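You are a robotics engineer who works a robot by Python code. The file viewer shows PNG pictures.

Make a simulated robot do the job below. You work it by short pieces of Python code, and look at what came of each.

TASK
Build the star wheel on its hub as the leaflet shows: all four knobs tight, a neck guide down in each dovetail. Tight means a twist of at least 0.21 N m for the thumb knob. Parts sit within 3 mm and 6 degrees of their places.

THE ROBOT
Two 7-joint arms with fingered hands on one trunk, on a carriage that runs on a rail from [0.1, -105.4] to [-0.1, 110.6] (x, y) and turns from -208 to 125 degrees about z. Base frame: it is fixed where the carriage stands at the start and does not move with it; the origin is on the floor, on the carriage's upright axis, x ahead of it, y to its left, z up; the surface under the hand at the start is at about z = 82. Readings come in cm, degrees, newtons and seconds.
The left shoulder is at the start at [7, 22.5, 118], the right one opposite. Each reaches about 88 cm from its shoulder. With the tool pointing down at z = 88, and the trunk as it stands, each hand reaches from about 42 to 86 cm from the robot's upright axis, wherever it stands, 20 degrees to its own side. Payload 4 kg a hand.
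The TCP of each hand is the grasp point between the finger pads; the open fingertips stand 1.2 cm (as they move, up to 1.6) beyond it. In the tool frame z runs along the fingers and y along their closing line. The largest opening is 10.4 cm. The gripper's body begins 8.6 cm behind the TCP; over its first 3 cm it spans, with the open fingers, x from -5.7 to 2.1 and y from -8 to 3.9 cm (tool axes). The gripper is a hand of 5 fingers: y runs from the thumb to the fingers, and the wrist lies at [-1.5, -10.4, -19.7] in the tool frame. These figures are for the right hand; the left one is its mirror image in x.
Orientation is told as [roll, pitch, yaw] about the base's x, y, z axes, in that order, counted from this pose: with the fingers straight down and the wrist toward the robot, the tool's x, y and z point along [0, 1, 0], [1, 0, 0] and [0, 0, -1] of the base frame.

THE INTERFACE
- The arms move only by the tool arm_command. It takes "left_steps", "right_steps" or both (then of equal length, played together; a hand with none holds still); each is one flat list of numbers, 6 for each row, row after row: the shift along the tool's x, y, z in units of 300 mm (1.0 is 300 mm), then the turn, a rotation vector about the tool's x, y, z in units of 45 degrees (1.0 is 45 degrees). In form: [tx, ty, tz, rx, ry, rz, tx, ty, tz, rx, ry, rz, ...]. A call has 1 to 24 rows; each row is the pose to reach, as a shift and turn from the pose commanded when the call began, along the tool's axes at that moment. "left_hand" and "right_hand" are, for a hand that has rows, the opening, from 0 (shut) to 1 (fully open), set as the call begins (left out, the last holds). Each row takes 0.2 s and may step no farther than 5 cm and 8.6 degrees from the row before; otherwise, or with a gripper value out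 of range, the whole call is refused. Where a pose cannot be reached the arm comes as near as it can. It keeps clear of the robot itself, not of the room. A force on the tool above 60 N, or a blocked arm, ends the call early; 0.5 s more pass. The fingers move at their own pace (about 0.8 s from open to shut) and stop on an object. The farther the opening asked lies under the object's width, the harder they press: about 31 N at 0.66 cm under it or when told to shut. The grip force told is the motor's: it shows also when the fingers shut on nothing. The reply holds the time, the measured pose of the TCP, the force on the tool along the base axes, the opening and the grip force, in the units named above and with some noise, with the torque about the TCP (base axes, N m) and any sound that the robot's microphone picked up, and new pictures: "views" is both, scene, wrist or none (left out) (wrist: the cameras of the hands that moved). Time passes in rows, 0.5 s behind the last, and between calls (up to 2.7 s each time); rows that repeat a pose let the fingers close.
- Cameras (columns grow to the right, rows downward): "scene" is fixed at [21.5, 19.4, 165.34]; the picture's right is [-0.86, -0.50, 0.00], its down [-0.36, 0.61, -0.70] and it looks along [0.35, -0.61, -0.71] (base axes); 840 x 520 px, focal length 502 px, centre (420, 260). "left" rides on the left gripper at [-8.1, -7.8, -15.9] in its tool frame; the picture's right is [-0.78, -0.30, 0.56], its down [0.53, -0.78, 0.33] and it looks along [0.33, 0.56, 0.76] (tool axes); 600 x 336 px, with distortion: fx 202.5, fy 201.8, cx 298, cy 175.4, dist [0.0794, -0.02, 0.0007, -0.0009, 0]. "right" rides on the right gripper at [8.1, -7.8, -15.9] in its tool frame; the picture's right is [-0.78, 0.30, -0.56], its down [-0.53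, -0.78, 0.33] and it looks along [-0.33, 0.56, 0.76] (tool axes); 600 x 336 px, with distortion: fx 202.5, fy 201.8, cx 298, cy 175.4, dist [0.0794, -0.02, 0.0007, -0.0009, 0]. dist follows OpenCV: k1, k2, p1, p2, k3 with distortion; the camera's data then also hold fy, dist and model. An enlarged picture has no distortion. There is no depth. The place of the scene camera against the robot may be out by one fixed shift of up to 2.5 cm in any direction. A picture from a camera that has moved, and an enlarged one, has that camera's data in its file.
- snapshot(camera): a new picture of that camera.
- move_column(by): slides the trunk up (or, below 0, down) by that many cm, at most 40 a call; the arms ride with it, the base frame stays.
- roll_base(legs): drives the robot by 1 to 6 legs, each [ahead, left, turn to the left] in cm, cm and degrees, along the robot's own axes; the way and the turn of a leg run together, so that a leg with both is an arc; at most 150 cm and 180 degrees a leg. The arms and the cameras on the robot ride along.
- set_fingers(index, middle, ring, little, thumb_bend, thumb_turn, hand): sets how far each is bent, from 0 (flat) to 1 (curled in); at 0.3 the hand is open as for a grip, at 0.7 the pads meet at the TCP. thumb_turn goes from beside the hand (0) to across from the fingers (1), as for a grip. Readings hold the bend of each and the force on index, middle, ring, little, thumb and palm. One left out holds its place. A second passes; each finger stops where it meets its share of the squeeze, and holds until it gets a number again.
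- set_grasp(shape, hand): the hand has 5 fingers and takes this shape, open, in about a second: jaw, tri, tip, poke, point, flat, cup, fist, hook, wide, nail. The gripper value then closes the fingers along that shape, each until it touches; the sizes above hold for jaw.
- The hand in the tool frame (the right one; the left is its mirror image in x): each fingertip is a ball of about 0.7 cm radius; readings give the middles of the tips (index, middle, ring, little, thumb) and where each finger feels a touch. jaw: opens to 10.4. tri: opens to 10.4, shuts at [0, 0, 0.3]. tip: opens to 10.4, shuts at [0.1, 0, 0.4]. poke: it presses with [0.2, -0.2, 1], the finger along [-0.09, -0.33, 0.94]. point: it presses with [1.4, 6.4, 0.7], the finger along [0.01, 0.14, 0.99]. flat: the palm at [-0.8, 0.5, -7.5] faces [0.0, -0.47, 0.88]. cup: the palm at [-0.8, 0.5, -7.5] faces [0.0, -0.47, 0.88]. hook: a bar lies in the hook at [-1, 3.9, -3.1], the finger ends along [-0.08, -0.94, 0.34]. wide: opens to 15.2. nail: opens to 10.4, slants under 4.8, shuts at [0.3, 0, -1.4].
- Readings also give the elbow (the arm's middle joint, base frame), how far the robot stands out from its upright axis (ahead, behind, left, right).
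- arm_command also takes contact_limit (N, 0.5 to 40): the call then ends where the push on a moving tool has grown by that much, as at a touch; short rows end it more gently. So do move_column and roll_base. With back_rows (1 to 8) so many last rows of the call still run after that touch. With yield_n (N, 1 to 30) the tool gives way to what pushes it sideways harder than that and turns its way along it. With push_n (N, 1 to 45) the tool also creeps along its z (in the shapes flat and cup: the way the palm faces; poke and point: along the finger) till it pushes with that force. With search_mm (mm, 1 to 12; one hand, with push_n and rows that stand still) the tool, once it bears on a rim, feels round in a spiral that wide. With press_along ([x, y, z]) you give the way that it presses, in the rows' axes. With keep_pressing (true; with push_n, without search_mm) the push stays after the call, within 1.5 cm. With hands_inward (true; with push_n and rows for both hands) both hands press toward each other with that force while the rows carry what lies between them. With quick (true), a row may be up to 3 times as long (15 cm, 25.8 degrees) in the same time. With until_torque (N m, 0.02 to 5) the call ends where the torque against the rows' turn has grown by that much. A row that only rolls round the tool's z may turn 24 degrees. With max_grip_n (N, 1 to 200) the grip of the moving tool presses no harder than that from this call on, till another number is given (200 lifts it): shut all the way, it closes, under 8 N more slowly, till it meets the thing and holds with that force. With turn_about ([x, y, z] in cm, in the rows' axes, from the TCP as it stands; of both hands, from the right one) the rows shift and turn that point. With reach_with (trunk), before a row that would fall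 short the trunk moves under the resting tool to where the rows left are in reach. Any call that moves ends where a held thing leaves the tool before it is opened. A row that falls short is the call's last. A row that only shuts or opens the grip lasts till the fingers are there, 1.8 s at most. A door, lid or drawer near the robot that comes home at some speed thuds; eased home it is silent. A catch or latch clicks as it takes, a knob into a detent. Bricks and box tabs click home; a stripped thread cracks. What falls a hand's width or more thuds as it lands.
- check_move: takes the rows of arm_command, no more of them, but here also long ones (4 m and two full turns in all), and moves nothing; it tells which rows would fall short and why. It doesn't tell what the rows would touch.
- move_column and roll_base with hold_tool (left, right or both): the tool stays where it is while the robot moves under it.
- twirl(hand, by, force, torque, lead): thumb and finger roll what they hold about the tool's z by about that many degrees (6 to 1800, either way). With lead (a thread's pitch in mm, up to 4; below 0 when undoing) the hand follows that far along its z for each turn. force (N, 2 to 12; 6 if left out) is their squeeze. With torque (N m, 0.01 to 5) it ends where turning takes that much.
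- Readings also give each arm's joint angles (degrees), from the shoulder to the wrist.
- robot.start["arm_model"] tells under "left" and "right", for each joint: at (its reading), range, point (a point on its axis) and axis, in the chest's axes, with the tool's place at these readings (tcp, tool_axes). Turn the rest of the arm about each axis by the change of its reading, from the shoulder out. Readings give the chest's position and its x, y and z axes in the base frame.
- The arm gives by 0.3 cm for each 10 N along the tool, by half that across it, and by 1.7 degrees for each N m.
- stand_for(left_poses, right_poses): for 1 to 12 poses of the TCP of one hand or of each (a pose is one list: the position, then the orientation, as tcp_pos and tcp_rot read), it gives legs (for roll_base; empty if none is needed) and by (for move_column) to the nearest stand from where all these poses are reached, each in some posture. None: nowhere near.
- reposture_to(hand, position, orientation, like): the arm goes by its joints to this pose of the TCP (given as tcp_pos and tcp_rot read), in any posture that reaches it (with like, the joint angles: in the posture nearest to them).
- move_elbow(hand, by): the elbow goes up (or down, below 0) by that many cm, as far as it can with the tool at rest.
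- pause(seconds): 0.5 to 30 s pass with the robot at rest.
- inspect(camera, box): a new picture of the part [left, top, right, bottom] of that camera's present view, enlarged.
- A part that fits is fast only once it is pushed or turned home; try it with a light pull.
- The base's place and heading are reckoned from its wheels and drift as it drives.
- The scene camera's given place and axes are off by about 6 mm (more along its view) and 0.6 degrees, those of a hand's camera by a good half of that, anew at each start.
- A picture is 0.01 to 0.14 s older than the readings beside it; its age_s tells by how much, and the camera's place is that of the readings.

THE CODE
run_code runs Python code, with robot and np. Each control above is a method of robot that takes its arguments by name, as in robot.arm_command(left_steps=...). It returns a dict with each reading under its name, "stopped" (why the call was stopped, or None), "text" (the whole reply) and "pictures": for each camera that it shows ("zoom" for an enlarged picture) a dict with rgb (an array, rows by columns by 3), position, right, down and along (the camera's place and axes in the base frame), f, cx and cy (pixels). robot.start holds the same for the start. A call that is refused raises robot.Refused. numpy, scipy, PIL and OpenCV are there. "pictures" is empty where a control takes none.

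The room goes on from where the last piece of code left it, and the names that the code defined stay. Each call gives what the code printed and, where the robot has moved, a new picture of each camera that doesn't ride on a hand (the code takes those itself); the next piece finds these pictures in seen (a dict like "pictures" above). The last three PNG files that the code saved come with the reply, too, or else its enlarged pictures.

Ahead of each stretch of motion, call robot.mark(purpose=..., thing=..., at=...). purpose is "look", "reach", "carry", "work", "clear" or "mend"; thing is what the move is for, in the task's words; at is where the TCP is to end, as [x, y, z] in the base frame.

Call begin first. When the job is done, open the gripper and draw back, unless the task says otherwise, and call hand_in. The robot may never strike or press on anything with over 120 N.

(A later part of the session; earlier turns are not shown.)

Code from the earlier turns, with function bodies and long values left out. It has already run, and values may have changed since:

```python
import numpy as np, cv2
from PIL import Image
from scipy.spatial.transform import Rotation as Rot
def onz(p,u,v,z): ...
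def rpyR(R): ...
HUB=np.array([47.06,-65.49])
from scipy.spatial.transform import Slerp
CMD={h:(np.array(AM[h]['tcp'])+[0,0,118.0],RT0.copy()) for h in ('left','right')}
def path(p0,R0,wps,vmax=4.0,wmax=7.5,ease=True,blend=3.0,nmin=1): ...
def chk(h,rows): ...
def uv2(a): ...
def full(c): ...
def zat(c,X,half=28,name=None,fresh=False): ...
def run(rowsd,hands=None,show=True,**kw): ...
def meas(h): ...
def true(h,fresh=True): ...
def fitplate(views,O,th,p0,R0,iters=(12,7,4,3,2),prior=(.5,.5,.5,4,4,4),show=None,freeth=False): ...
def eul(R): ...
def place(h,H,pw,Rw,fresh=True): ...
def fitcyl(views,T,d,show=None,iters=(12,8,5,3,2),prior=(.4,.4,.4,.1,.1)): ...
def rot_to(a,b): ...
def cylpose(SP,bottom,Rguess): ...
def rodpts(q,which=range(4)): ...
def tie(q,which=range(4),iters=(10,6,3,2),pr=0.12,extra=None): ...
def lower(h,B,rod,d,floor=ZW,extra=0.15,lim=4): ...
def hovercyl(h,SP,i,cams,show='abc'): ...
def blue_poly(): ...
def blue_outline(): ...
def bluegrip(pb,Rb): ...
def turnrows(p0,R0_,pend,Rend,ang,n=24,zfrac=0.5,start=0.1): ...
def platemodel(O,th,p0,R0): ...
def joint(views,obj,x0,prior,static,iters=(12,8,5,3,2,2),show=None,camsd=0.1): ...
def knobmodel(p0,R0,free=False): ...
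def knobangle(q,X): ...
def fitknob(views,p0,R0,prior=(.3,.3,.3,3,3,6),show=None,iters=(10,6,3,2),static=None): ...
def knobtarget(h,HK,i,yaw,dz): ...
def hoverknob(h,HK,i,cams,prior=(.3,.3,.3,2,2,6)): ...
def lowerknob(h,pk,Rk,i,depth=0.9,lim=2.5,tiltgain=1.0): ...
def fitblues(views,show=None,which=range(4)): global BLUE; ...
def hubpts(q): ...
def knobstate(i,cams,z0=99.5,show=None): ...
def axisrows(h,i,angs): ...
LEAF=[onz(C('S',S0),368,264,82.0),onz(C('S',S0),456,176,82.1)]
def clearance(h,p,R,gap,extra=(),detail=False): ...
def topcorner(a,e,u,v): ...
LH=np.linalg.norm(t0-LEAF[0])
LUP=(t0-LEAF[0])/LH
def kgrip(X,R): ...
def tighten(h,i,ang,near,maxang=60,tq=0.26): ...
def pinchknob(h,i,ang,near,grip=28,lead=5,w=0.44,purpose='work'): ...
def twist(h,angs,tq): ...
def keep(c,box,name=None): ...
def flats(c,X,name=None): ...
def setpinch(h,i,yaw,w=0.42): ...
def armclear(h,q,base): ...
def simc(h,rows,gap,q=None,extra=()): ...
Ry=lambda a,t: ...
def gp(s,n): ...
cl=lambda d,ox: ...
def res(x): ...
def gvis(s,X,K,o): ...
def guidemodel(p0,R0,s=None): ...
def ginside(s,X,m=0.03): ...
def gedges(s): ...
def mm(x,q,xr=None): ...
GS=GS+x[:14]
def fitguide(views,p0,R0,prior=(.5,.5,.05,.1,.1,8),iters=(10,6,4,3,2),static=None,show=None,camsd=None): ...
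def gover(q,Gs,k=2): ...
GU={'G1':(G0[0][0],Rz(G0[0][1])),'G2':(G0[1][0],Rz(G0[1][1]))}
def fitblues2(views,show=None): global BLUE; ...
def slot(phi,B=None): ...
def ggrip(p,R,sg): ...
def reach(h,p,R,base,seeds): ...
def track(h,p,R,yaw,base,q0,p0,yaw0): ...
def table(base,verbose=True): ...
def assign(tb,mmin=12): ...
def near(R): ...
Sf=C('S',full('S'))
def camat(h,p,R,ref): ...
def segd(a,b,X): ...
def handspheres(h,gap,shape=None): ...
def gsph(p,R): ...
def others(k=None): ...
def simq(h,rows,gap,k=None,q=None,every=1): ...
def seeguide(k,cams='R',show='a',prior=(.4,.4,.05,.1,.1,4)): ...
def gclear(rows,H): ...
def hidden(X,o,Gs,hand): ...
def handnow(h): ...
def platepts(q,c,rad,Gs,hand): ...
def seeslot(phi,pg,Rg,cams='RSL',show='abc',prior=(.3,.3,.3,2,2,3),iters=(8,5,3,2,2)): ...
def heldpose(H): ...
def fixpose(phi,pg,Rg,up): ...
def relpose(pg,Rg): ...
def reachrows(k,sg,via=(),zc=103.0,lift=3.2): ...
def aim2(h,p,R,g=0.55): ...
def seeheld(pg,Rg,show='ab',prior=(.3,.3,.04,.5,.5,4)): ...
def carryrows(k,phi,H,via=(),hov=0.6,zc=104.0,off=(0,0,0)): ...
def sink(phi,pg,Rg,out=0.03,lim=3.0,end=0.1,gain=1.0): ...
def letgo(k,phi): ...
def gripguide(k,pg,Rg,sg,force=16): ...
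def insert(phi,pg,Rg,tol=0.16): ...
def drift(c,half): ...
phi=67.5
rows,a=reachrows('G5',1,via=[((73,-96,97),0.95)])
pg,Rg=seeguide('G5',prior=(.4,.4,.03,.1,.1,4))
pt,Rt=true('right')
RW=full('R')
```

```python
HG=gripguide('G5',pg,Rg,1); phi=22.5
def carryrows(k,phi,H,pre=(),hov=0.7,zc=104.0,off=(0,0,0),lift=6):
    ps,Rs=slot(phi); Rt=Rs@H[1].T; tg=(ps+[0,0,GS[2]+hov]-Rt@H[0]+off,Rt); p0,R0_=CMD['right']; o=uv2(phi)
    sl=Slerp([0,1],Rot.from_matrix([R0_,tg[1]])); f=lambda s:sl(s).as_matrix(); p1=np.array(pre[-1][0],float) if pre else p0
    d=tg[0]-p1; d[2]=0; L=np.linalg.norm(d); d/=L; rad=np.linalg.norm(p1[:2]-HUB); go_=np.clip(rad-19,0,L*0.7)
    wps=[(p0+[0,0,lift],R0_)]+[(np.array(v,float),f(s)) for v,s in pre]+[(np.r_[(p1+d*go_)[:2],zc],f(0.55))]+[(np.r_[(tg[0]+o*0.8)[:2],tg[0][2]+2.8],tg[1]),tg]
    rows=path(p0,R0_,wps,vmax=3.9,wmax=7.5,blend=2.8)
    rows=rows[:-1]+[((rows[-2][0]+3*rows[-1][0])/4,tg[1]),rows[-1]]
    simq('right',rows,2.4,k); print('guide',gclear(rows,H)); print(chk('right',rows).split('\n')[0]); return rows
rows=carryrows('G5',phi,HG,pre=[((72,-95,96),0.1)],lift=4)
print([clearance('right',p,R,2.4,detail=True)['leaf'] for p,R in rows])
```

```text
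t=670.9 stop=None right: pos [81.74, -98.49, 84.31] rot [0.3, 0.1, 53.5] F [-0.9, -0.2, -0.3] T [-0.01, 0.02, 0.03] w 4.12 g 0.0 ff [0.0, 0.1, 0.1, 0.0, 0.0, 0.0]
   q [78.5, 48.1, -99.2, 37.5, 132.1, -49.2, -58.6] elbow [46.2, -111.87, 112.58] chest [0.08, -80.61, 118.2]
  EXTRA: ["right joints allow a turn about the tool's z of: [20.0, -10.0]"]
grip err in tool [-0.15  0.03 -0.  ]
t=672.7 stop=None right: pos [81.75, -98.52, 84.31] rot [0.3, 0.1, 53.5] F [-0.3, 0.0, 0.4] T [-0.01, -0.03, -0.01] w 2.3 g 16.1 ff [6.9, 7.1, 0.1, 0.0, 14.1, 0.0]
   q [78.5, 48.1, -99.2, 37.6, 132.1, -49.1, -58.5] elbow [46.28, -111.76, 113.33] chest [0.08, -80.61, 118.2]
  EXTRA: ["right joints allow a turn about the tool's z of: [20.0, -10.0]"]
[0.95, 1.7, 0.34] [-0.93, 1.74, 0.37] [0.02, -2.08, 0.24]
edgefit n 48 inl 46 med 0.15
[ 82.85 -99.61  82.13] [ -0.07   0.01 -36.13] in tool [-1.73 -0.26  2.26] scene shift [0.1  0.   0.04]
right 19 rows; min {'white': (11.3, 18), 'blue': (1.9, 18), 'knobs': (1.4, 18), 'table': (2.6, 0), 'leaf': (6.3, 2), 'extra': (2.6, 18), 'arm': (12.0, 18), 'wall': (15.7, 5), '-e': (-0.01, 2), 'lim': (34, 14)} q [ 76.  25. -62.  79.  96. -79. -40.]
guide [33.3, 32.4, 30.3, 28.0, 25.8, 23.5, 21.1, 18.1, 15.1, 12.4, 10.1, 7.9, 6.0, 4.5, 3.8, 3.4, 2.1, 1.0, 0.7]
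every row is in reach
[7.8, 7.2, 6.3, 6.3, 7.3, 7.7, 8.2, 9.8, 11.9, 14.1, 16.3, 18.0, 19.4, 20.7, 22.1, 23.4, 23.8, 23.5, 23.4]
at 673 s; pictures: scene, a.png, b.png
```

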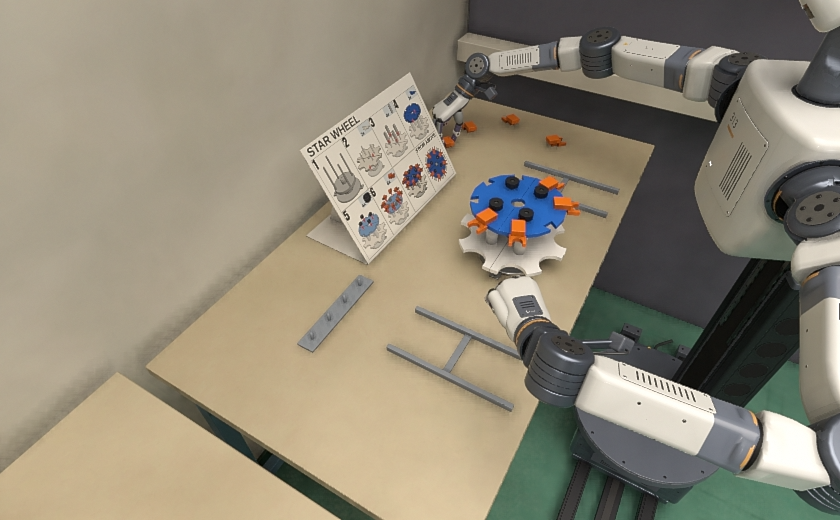

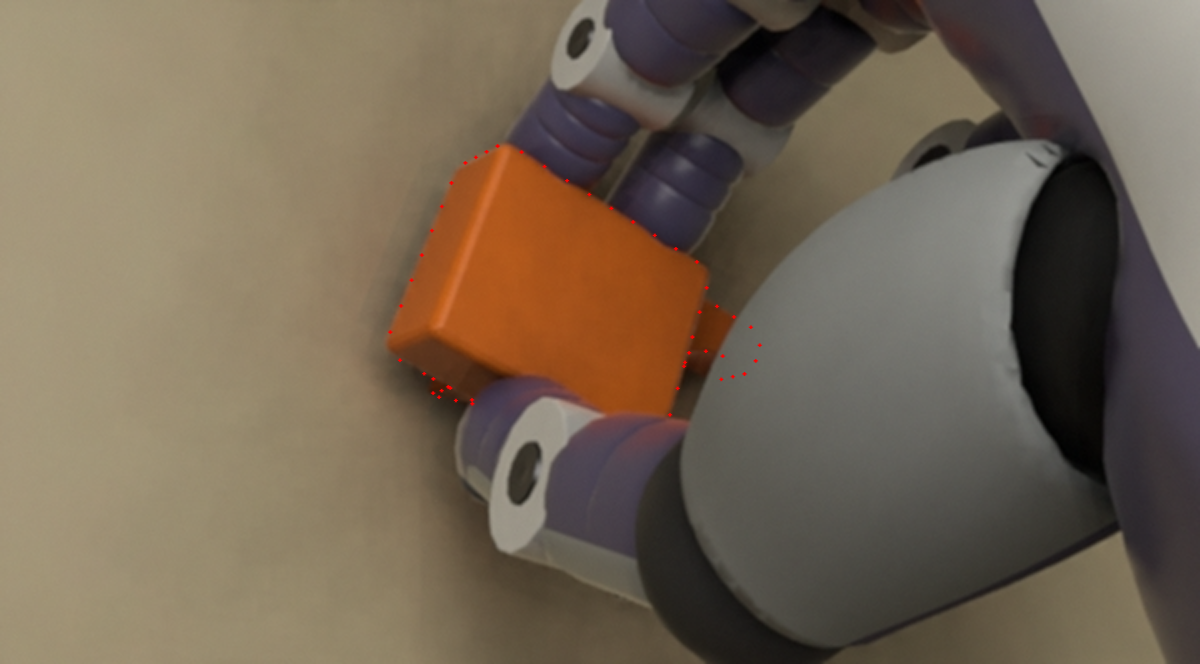

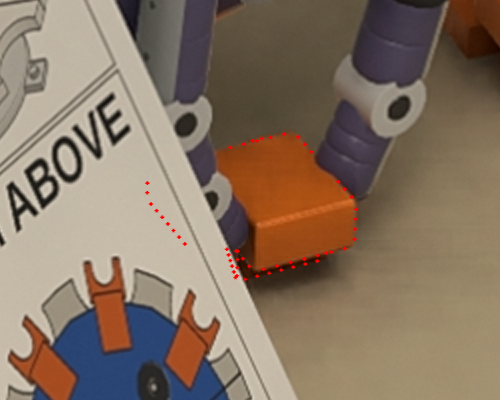

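```python
robot.mark(purpose='carry',thing='neck guide into its dovetail',at=list(map(float,ggrip(*slot(phi),1)[0])))
r=run({'right':rows})
pg,Rg=seeslot(phi,*heldpose(HG))
```

```text
t=676.9 stop=None right: pos [55.49, -61.73, 100.77] rot [0.4, 0.4, 111.2] F [0.0, -1.2, -0.1] T [-0.01, 0.01, 0.02] w 2.29 g 16.2 ff [6.9, 7.1, 0.1, 0.0, 13.9, 0.1]
   q [97.5, 28.7, -98.5, 78.8, 123.7, -59.6, -47.1] elbow [49.04, -100.47, 122.08] chest [0.07, -80.67, 118.37]
  EXTRA: ["right joints allow a turn about the tool's z of: [230.0, -80.0]"]
edgefit n 252 inl 246 med 0.17
  shifts [[-0.01, -0.04, 0.03], [0.01, 0.02, 0.02], [0.04, 0.02, -0.04]]
slot 22.5 key off (out, side, up over seat) [-0.   -0.    1.88] turn [-0.32  0.21 -0.13]
at 677 s; pictures: scene, a.png, b.png, c.png
```

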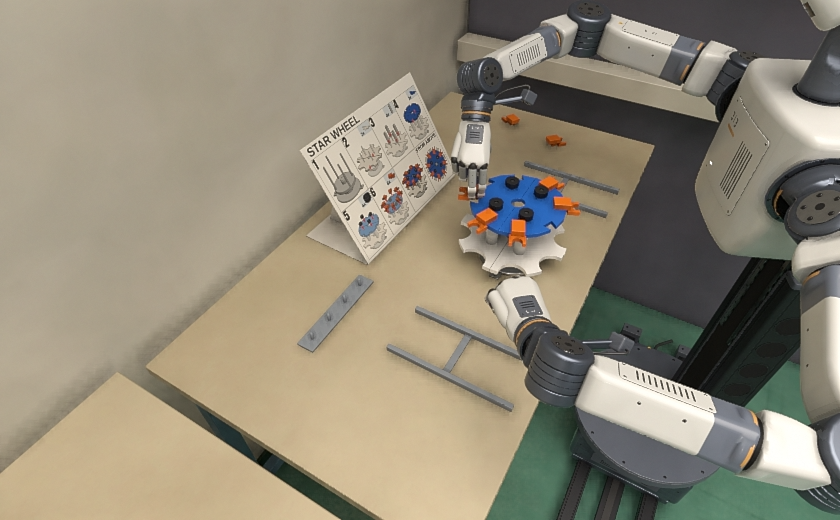

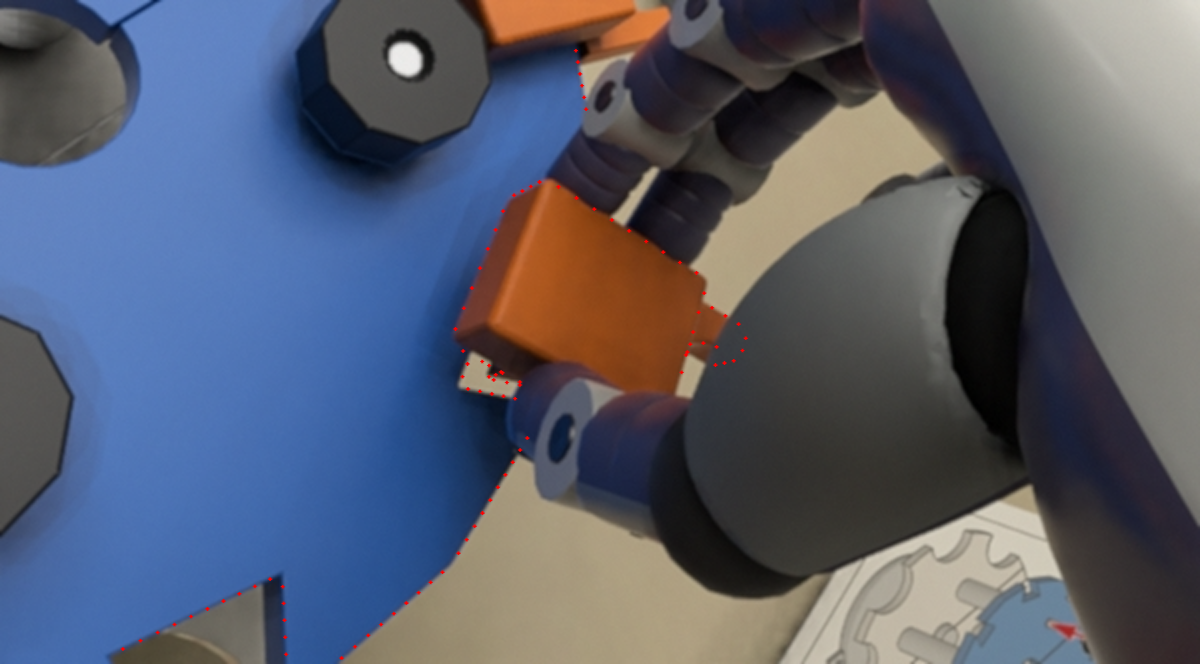

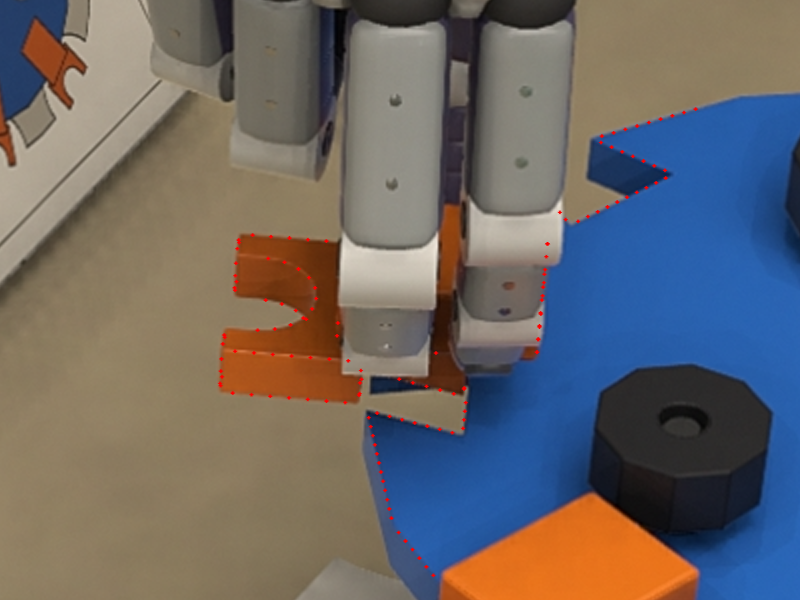

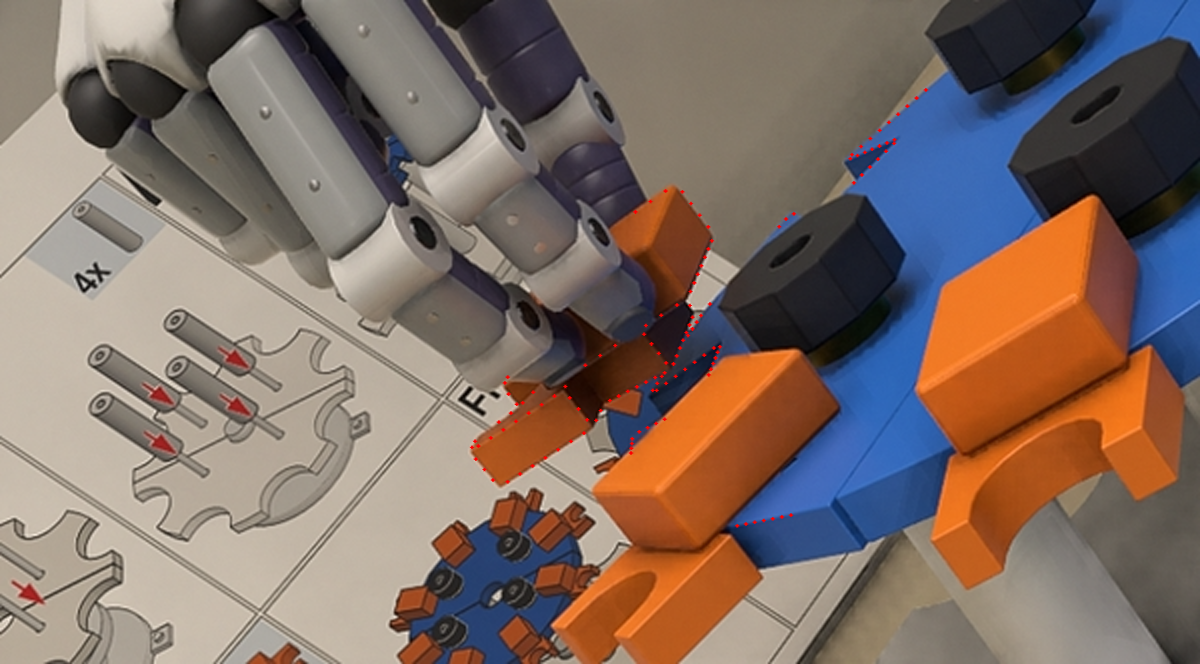

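```python
pg,Rg=insert(phi,pg,Rg)
```

```text
t=677.6 stop=None right: pos [55.43, -61.74, 99.93] rot [0.1, -0.2, 111.6] F [-0.6, 0.3, -0.7] T [0.03, 0.0, 0.01] w 2.29 g 15.4 ff [6.9, 7.0, 0.0, 0.1, 13.9, 0.1]
   q [96.5, 28.9, -98.2, 79.0, 123.4, -58.9, -48.0] elbow [48.7, -100.66, 121.58] chest [0.07, -80.68, 118.37]
  EXTRA: ["right joints allow a turn about the tool's z of: [220.0, -80.0]"]
edgefit n 234 inl 233 med 0.18
  shifts [[0.07, 0.02, -0.07], [0.03, 0.0, 0.0], [0.04, 0.01, -0.04]]
slot 22.5 key off (out, side, up over seat) [0.03 0.05 1.24] turn [-0.02 -0.01  0.43]
t=679.9 stop=None right: pos [55.56, -61.67, 98.98] rot [0.1, -0.3, 111.1] F [0.8, -0.1, 0.6] T [0.02, -0.01, 0.01] w 1.7 g 16.2 ff [6.7, 7.1, 0.0, 0.1, 13.6, 0.0]
   q [95.6, 29.2, -98.4, 79.5, 122.5, -57.7, -47.7] elbow [48.82, -100.73, 121.01] chest [0.07, -80.68, 118.37]
  EXTRA: ["right joints allow a turn about the tool's z of: [220.0, -90.0]"]
edgefit n 182 inl 178 med 0.14
  shifts [[0.01, 0.03, 0.03], [0.02, 0.01, 0.0], [0.04, -0.0, -0.04]]
slot 22.5 key off (out, side, up over seat) [-0.01 -0.06  0.18] turn [-2.65  0.53  0.46]
at 680 s; pictures: scene, a.png, b.png, c.png
```

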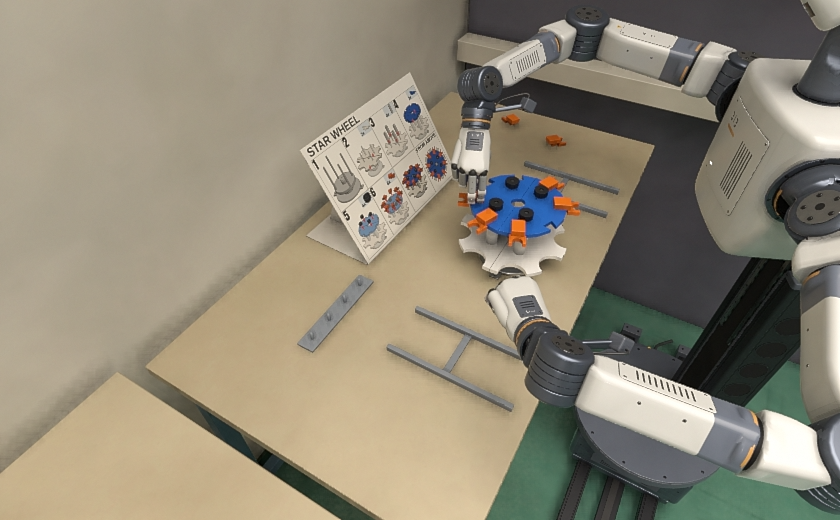

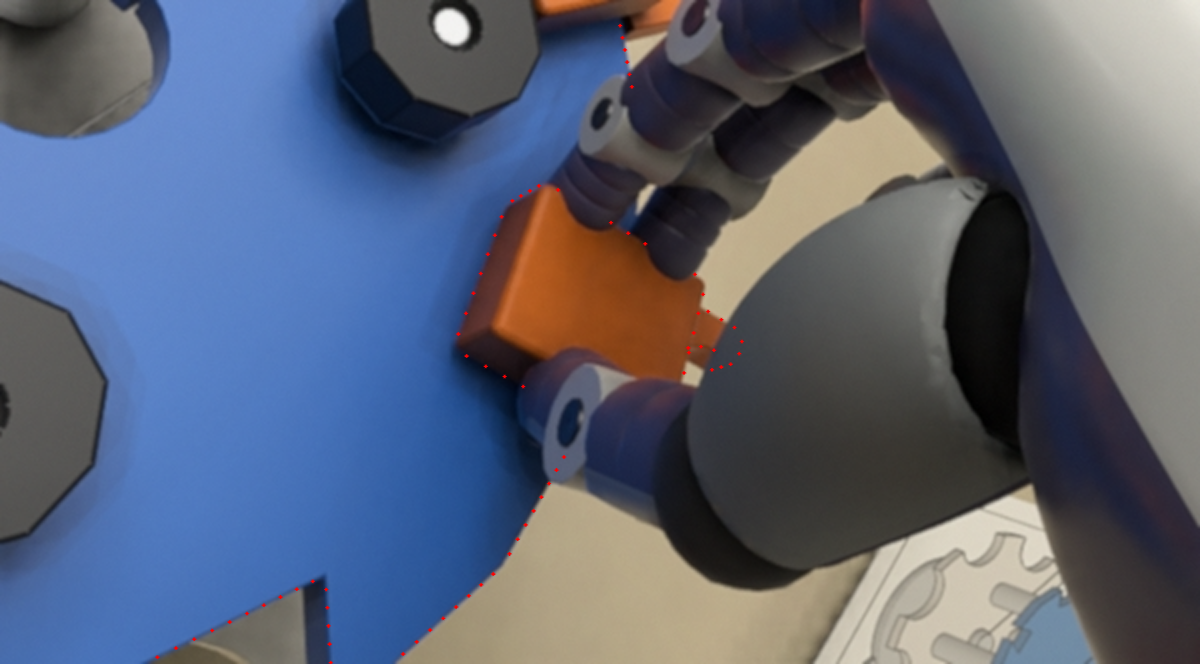

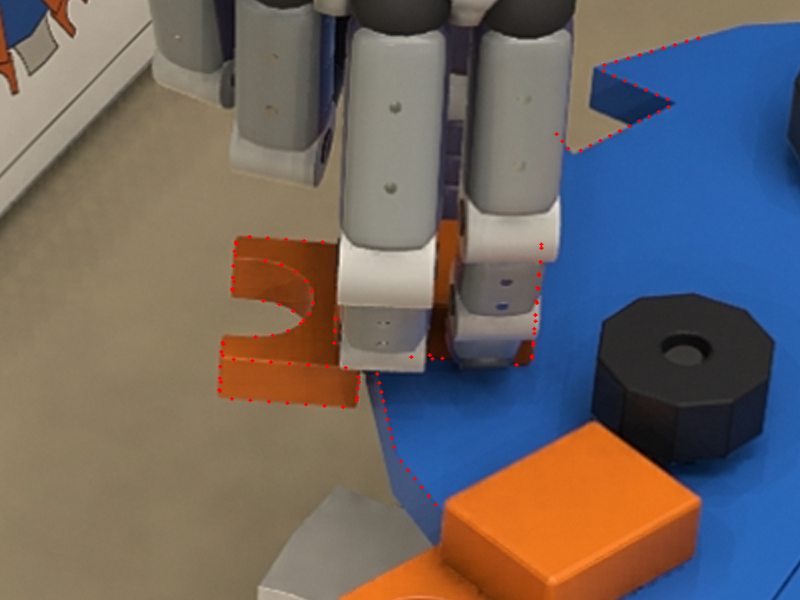

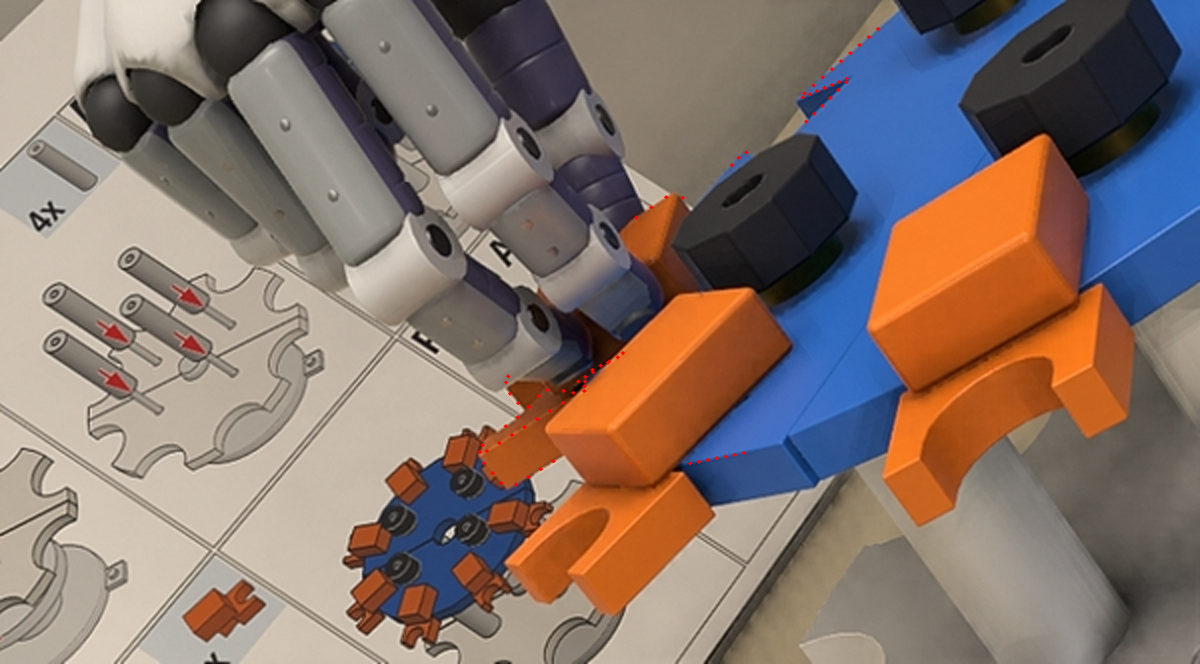

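```python
letgo('G5',phi)
rows,a=reachrows('G6',1,via=[((72,-101,98),0.9)])
print([min(clearance('right',p,R,4.0,others('G6'),detail=True).values()) for p,R in rows])
```

```text
t=681.7 stop=None right: pos [55.48, -61.73, 99.29] rot [0.1, -0.3, 111.1] F [-0.6, 0.0, 1.0] T [-0.01, 0.01, -0.02] w 4.15 g 0.0 ff [0.0, 0.1, 0.1, 0.0, 0.1, 0.1]
   q [95.8, 29.2, -98.2, 79.5, 122.5, -58.0, -47.5] elbow [49.33, -100.67, 121.3] chest [0.06, -80.68, 118.37]
  EXTRA: ["right joints allow a turn about the tool's z of: [220.0, -90.0]"]
edgefit n 184 inl 184 med 0.16
  shifts [[-0.05, -0.12, -0.1], [0.02, 0.01, 0.01], [0.03, 0.02, -0.02]]
slot 22.5 key off (out, side, up over seat) [0.02 0.05 0.11] turn [0.12 0.2  0.12]
meas-CMD [-0.01 -0.13  0.05] [ 0.11  0.   -0.07]
right 20 rows; min {'white': (11.6, 0), 'blue': (2.2, 0), 'knobs': (1.4, 0), 'table': (1.1, 19), 'leaf': (9.8, 10), 'extra': (1.5, 0), 'arm': (14.9, 0), 'wall': (13.0, 12), '-e': (-0.01, 2), 'lim': (35, 19)} q [ 54.  52. -35.  37.  89. -65. -59.]
every row is in reach
[1.4, 2.6, 2.9, 4.2, 5.0, 6.6, 8.8, 11.6, 12.5, 10.8, 9.8, 10.3, 11.8, 13.0, 11.9, 10.0, 7.9, 4.8, 3.3]
at 682 s; pictures: scene, a.png, b.png
```

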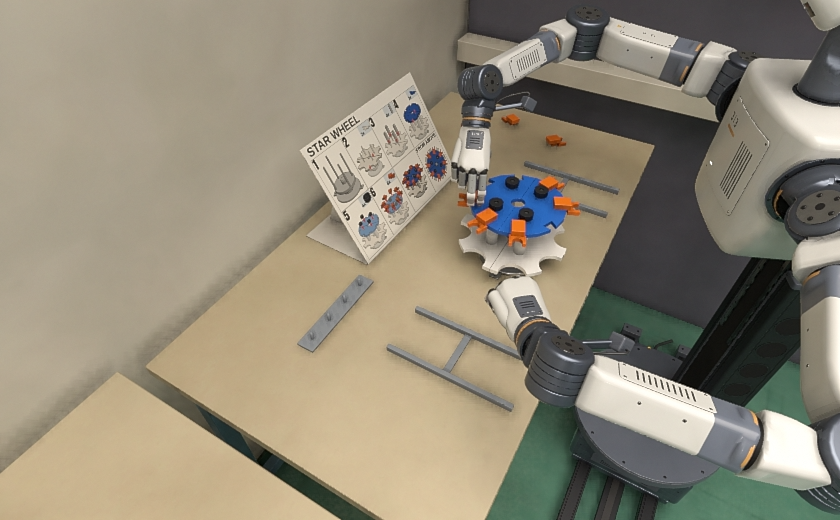

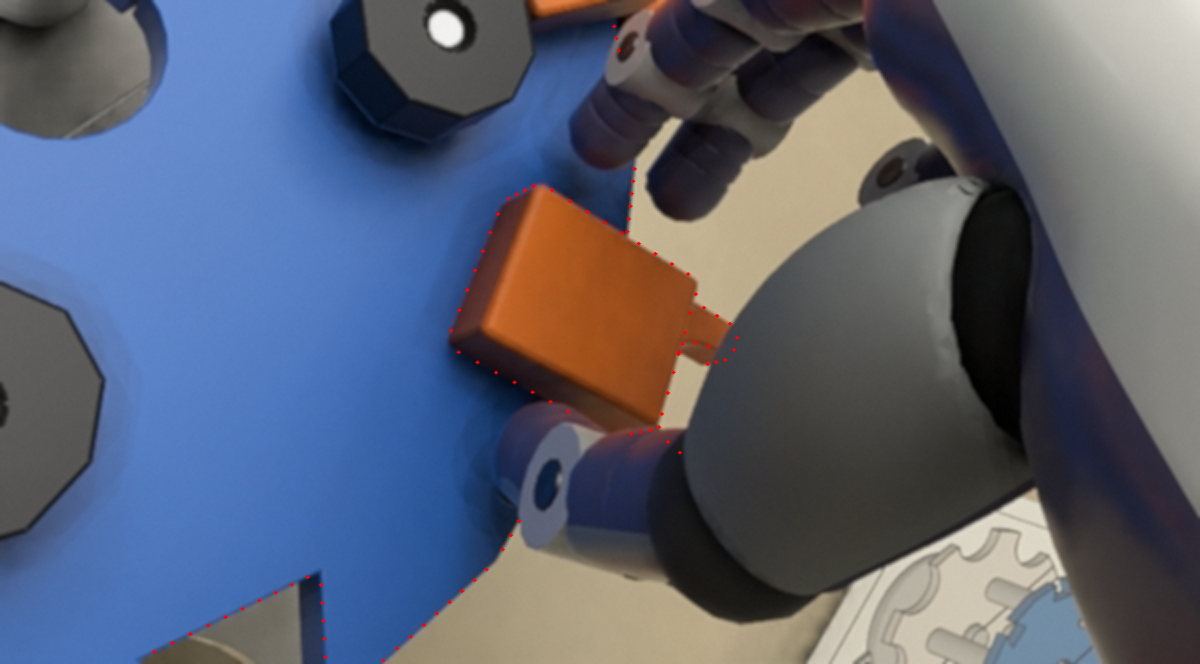

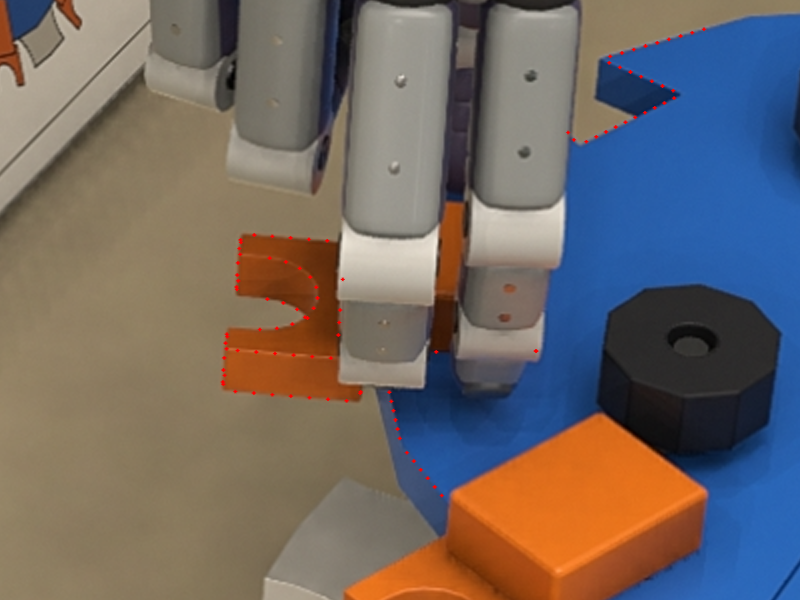

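```python
robot.mark(purpose='reach',thing='sixth neck guide',at=list(map(float,a)))
r=run({'right':rows})
pg,Rg=seeguide('G6',prior=(.4,.4,.03,.1,.1,4)); pt,Rt=true('right'); print(pt,rpyR(Rt),'err',ggrip(pg,Rg,1)[0]-pt,'meas-CMD',meas('right')[0]-CMD['right'][0])
RW=full('R'); Image.fromarray(RW['rgb']).save('b.png'); LW=full('L'); Image.fromarray(LW['rgb']).save('c.png')
```

```text
t=685.8 stop=None right: pos [79.7, -110.16, 86.78] rot [0.2, 0.4, 49.1] F [-0.3, 0.0, 0.6] T [0.03, -0.03, 0.03] w 4.15 g 0.1 ff [0.1, 0.0, 0.0, 0.0, 0.0, 0.1]
   q [80.6, 59.6, -101.2, 39.6, 136.0, -52.9, -63.6] elbow [43.22, -117.82, 115.05] chest [0.09, -80.76, 118.21]
  EXTRA: ["right joints allow a turn about the tool's z of: [30.0, -10.0]"]
edgefit n 40 inl 40 med 0.18
  shifts [[-0.0, 0.0, -0.0]]
G6 [  80.78 -111.05   82.06] [ -0.01  -0.01 -40.46] moved [-0.07  0.18 -0.  ]
[  79.75 -110.18   86.75] [ 0.12  0.22 49.11] err [-0.16  0.28 -2.46] meas-CMD [ 0.03 -0.09  0.29]
at 686 s; pictures: scene, a.png, b.png, c.png
```

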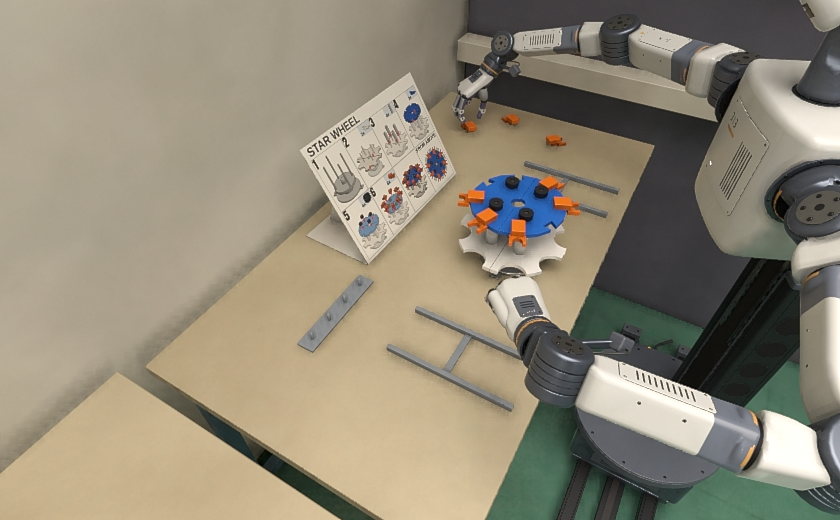

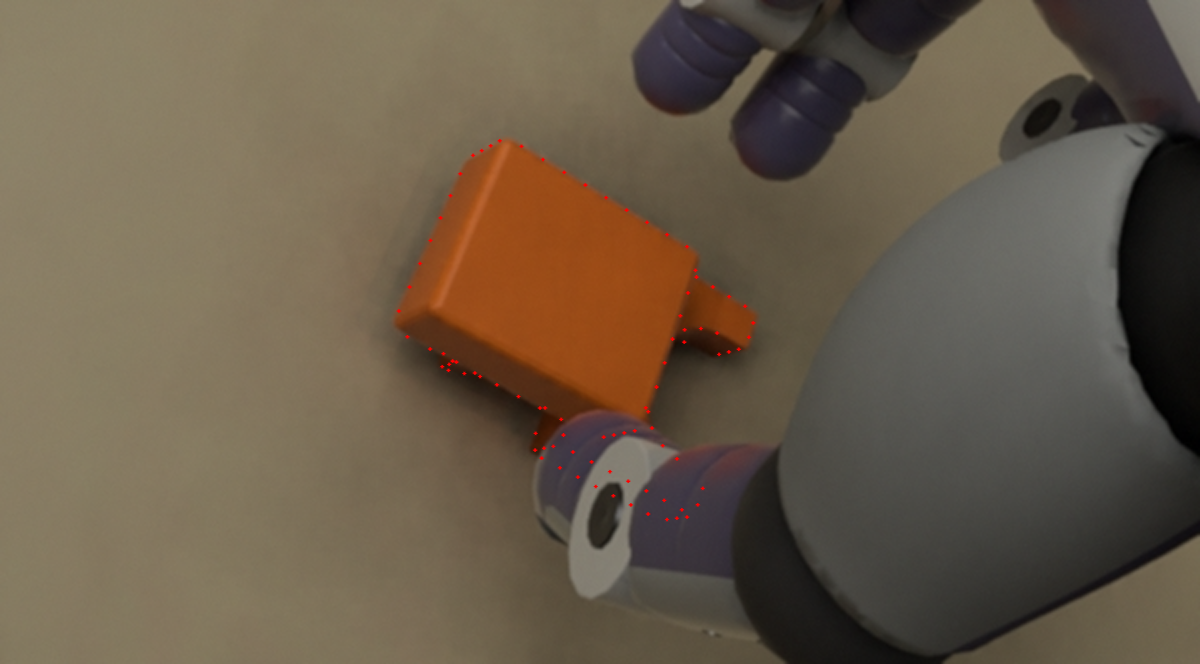

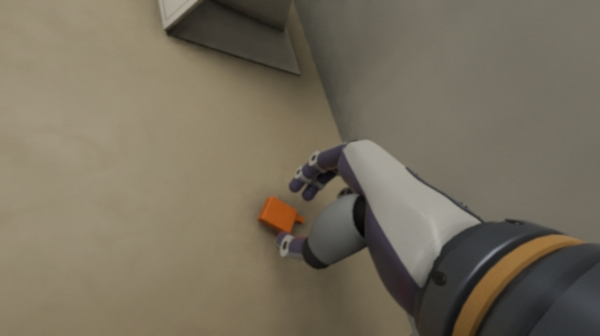

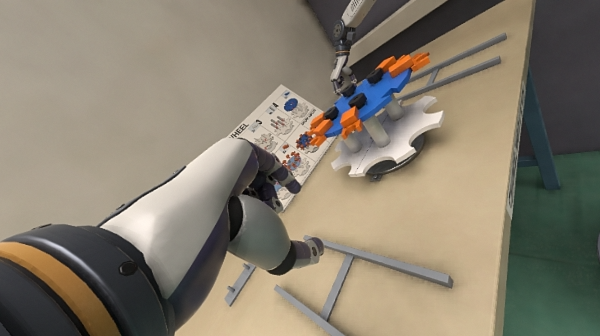

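```python
HG=gripguide('G6',pg,Rg,1); phi=-22.5
rows=carryrows('G6',phi,HG,pre=[((72,-101,94),0.15)],lift=4,hov=0.6)
```

```text
t=687.2 stop=None right: pos [79.56, -109.86, 84.15] rot [-0.1, -0.2, 49.8] F [-0.3, 0.0, 0.5] T [0.01, 0.0, 0.01] w 4.15 g 0.0 ff [0.1, 0.1, 0.0, 0.0, 0.0, 0.0]
   q [76.6, 58.4, -99.0, 38.1, 137.6, -51.2, -66.4] elbow [43.55, -117.39, 113.55] chest [0.1, -80.75, 118.2]
  EXTRA: ["right joints allow a turn about the tool's z of: [30.0, -10.0]"]
grip err in tool [-0.04 -0.09 -0.03]
t=688.7 stop=None right: pos [79.55, -109.87, 84.17] rot [-0.1, -0.2, 49.8] F [-0.4, -0.3, 0.3] T [-0.02, 0.01, 0.03] w 2.27 g 16.0 ff [7.2, 7.0, 0.0, 0.1, 14.3, 0.0]
   q [76.6, 58.4, -99.0, 38.1, 137.6, -51.2, -66.4] elbow [43.55, -117.39, 113.55] chest [0.08, -80.75, 118.2]
  EXTRA: ["right joints allow a turn about the tool's z of: [30.0, -10.0]"]
[0.83, 1.64, 0.44] [-0.94, 1.81, 0.35] [-0.07, -2.06, 0.27]
edgefit n 54 inl 53 med 0.11
[  80.82 -111.11   82.07] [ -0.68  -0.61 -41.13] in tool [-1.76 -0.21  2.25] scene shift [ 0.02 -0.04  0.1 ]
right 18 rows; min {'white': (11.2, 17), 'blue': (1.8, 17), 'knobs': (2.1, 17), 'table': (2.4, 0), 'leaf': (10.4, 7), 'extra': (2.6, 17), 'arm': (14.2, 17), 'wall': (12.2, 5), '-e': (-0.01, 2), 'lim': (37, 17)} q [ 73.  43. -65. 107.  73. -69.  15.]
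guide [40.5, 39.3, 36.5, 33.3, 30.2, 27.2, 24.2, 21.5, 18.4, 15.2, 12.3, 9.7, 7.3, 5.2, 3.5, 2.0, 1.0, 0.6]
every row is in reach
at 689 s; pictures: scene, a.png, b.png
```

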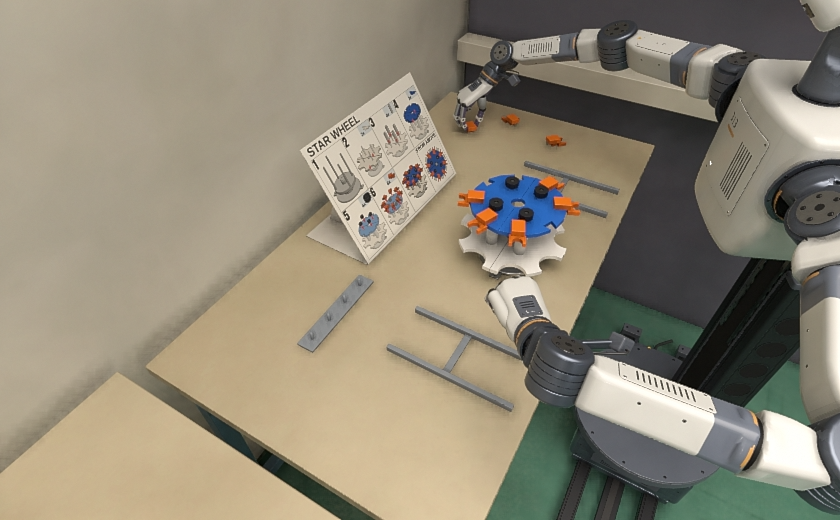

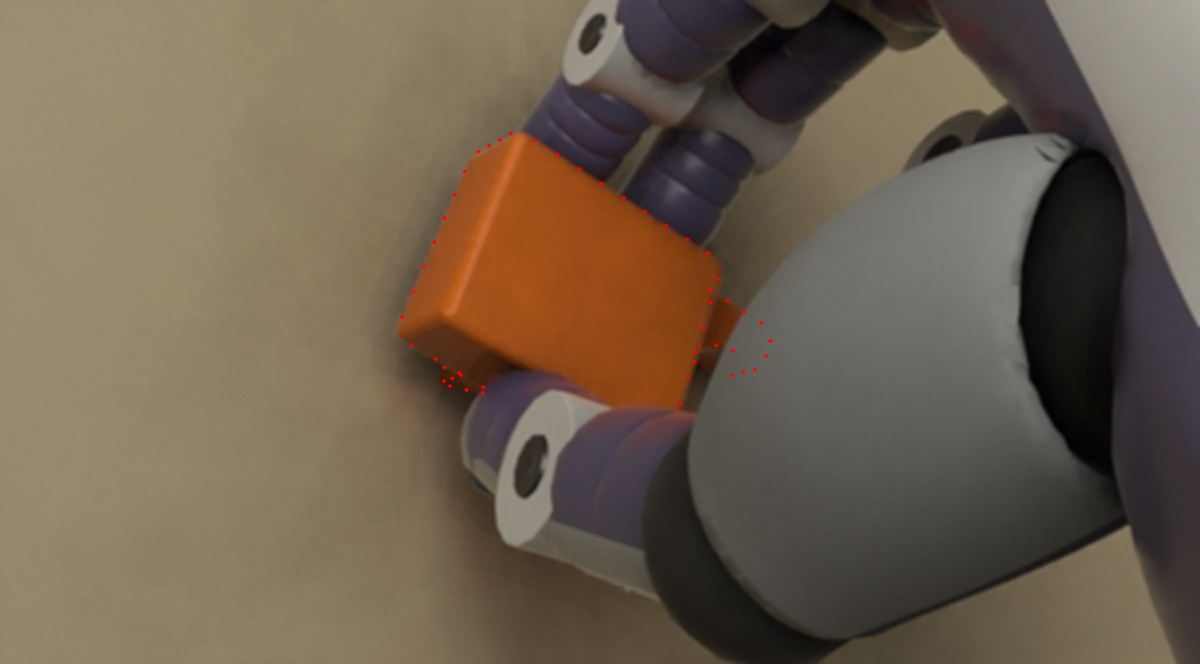

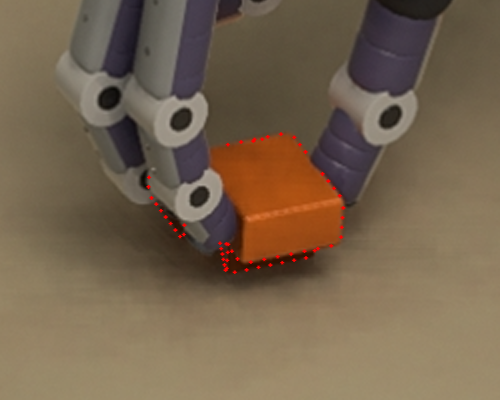

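```python
robot.mark(purpose='carry',thing='neck guide into its dovetail',at=list(map(float,ggrip(*slot(phi),1)[0])))
r=run({'right':rows})
pg,Rg=seeslot(phi,*heldpose(HG))
```

```text
t=692.8 stop=None right: pos [55.53, -68.54, 100.4] rot [0.7, -0.6, 67.9] F [-0.6, 0.5, -0.5] T [-0.03, -0.03, 0.01] w 2.19 g 15.9 ff [7.1, 6.9, 0.0, 0.0, 14.1, 0.0]
   q [109.3, 44.0, -111.9, 106.3, 89.9, -42.1, 19.4] elbow [46.33, -110.01, 126.3] chest [0.05, -80.55, 118.22]
  EXTRA: ["right joints allow a turn about the tool's z of: [180.0, -170.0]"]
edgefit n 206 inl 206 med 0.12
  shifts [[-0.02, -0.03, -0.13], [0.03, 0.0, 0.01], [0.04, 0.04, -0.04]]
slot -22.5 key off (out, side, up over seat) [-0.09  0.17  1.75] turn [-0.17  0.22  0.2 ]
at 693 s; pictures: scene, a.png, b.png, c.png
```

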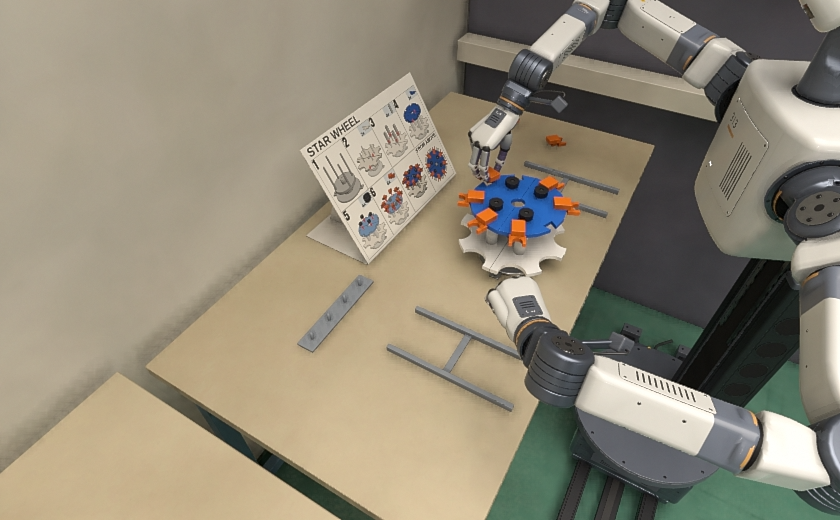

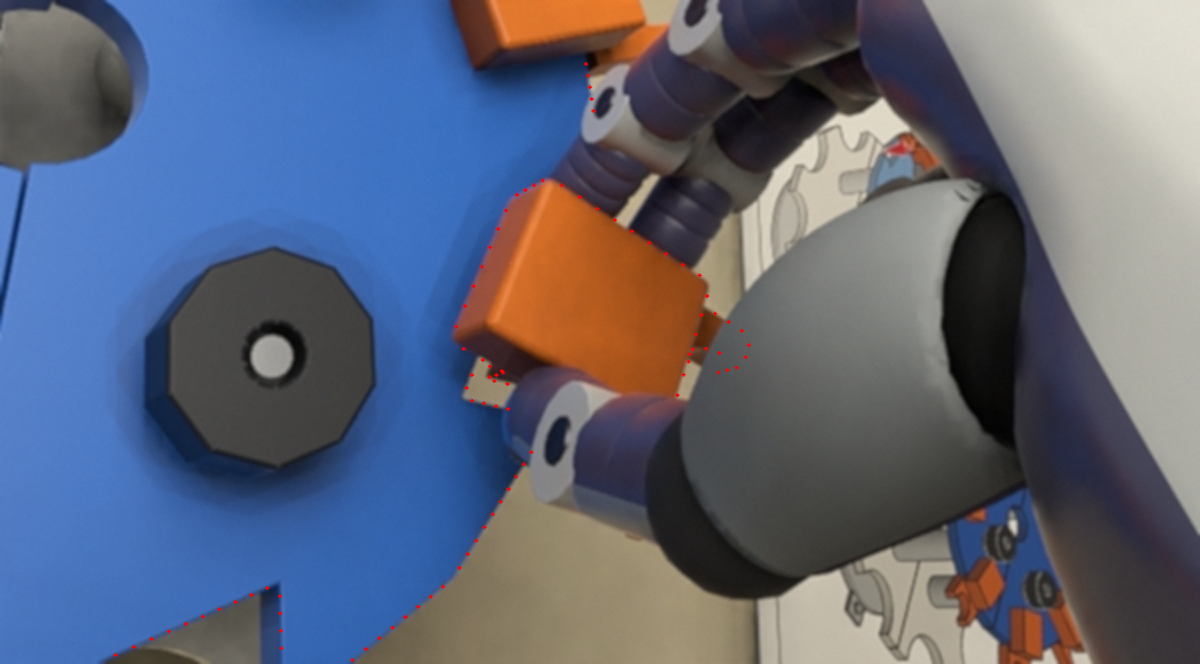

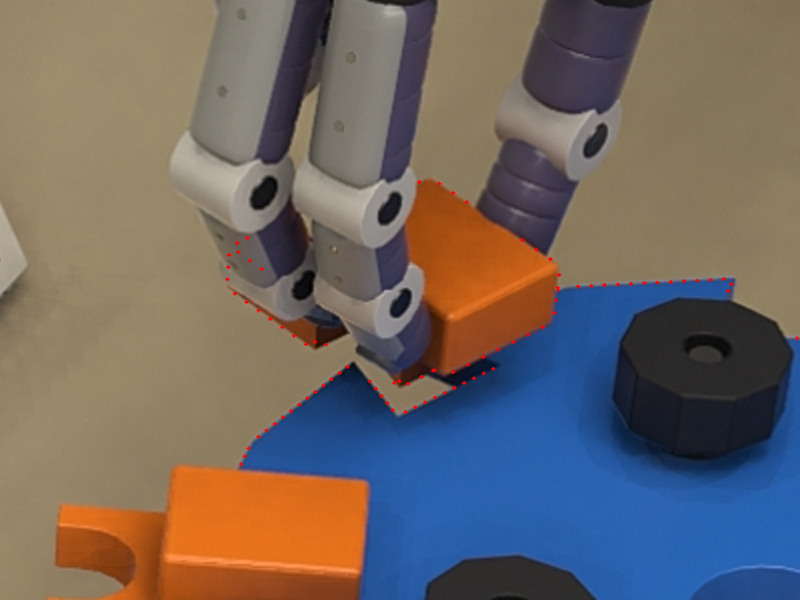

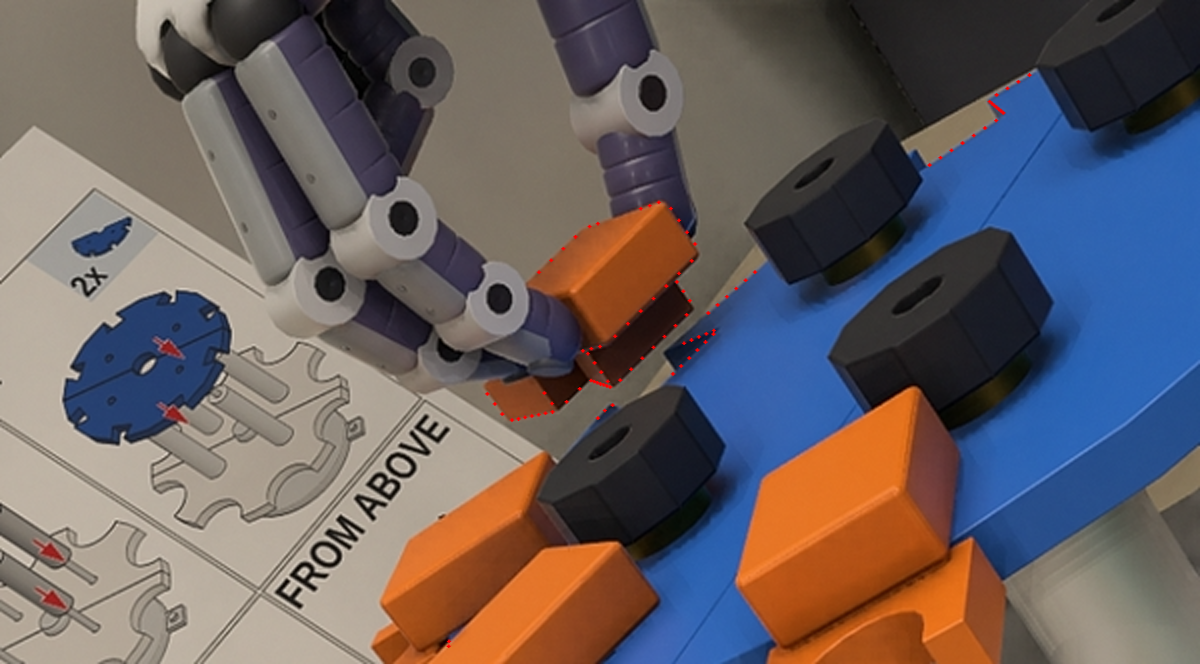

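```python
pg,Rg=insert(phi,pg,Rg)
```

```text
t=693.7 stop=None right: pos [55.57, -68.89, 99.94] rot [0.1, -0.7, 67.4] F [0.5, 0.2, 0.1] T [-0.04, 0.01, 0.01] w 2.19 g 16.1 ff [7.2, 6.8, 0.0, 0.1, 14.1, 0.1]
   q [109.3, 44.2, -112.4, 107.1, 87.8, -41.7, 21.1] elbow [46.38, -109.96, 126.06] chest [0.05, -80.57, 118.22]
  EXTRA: ["right joints allow a turn about the tool's z of: [160.0, -170.0]"]
edgefit n 192 inl 191 med 0.18
  shifts [[0.03, -0.08, -0.02], [0.02, 0.01, 0.01], [0.06, 0.01, -0.04]]
slot -22.5 key off (out, side, up over seat) [ 0.1  -0.08  1.3 ] turn [-0.12 -0.49 -0.47]
t=696.0 stop=None right: pos [55.58, -68.84, 98.79] rot [0.4, -0.9, 67.7] F [1.9, -1.0, 0.6] T [0.0, -0.01, -0.03] w 1.85 g 16.1 ff [6.8, 6.7, 0.1, 0.0, 13.6, 0.0]
   q [107.7, 44.4, -112.6, 107.0, 86.7, -40.4, 20.9] elbow [46.44, -110.09, 124.97] chest [0.06, -80.57, 118.22]
  EXTRA: ["right joints allow a turn about the tool's z of: [160.0, -170.0]"]
edgefit n 134 inl 133 med 0.13
  shifts [[0.05, 0.02, -0.02], [0.02, 0.01, 0.01], [0.06, 0.03, -0.04]]
slot -22.5 key off (out, side, up over seat) [-0.01 -0.01  0.2 ] turn [-2.07  1.33  1.94]
at 696 s; pictures: scene, a.png, b.png, c.png
```

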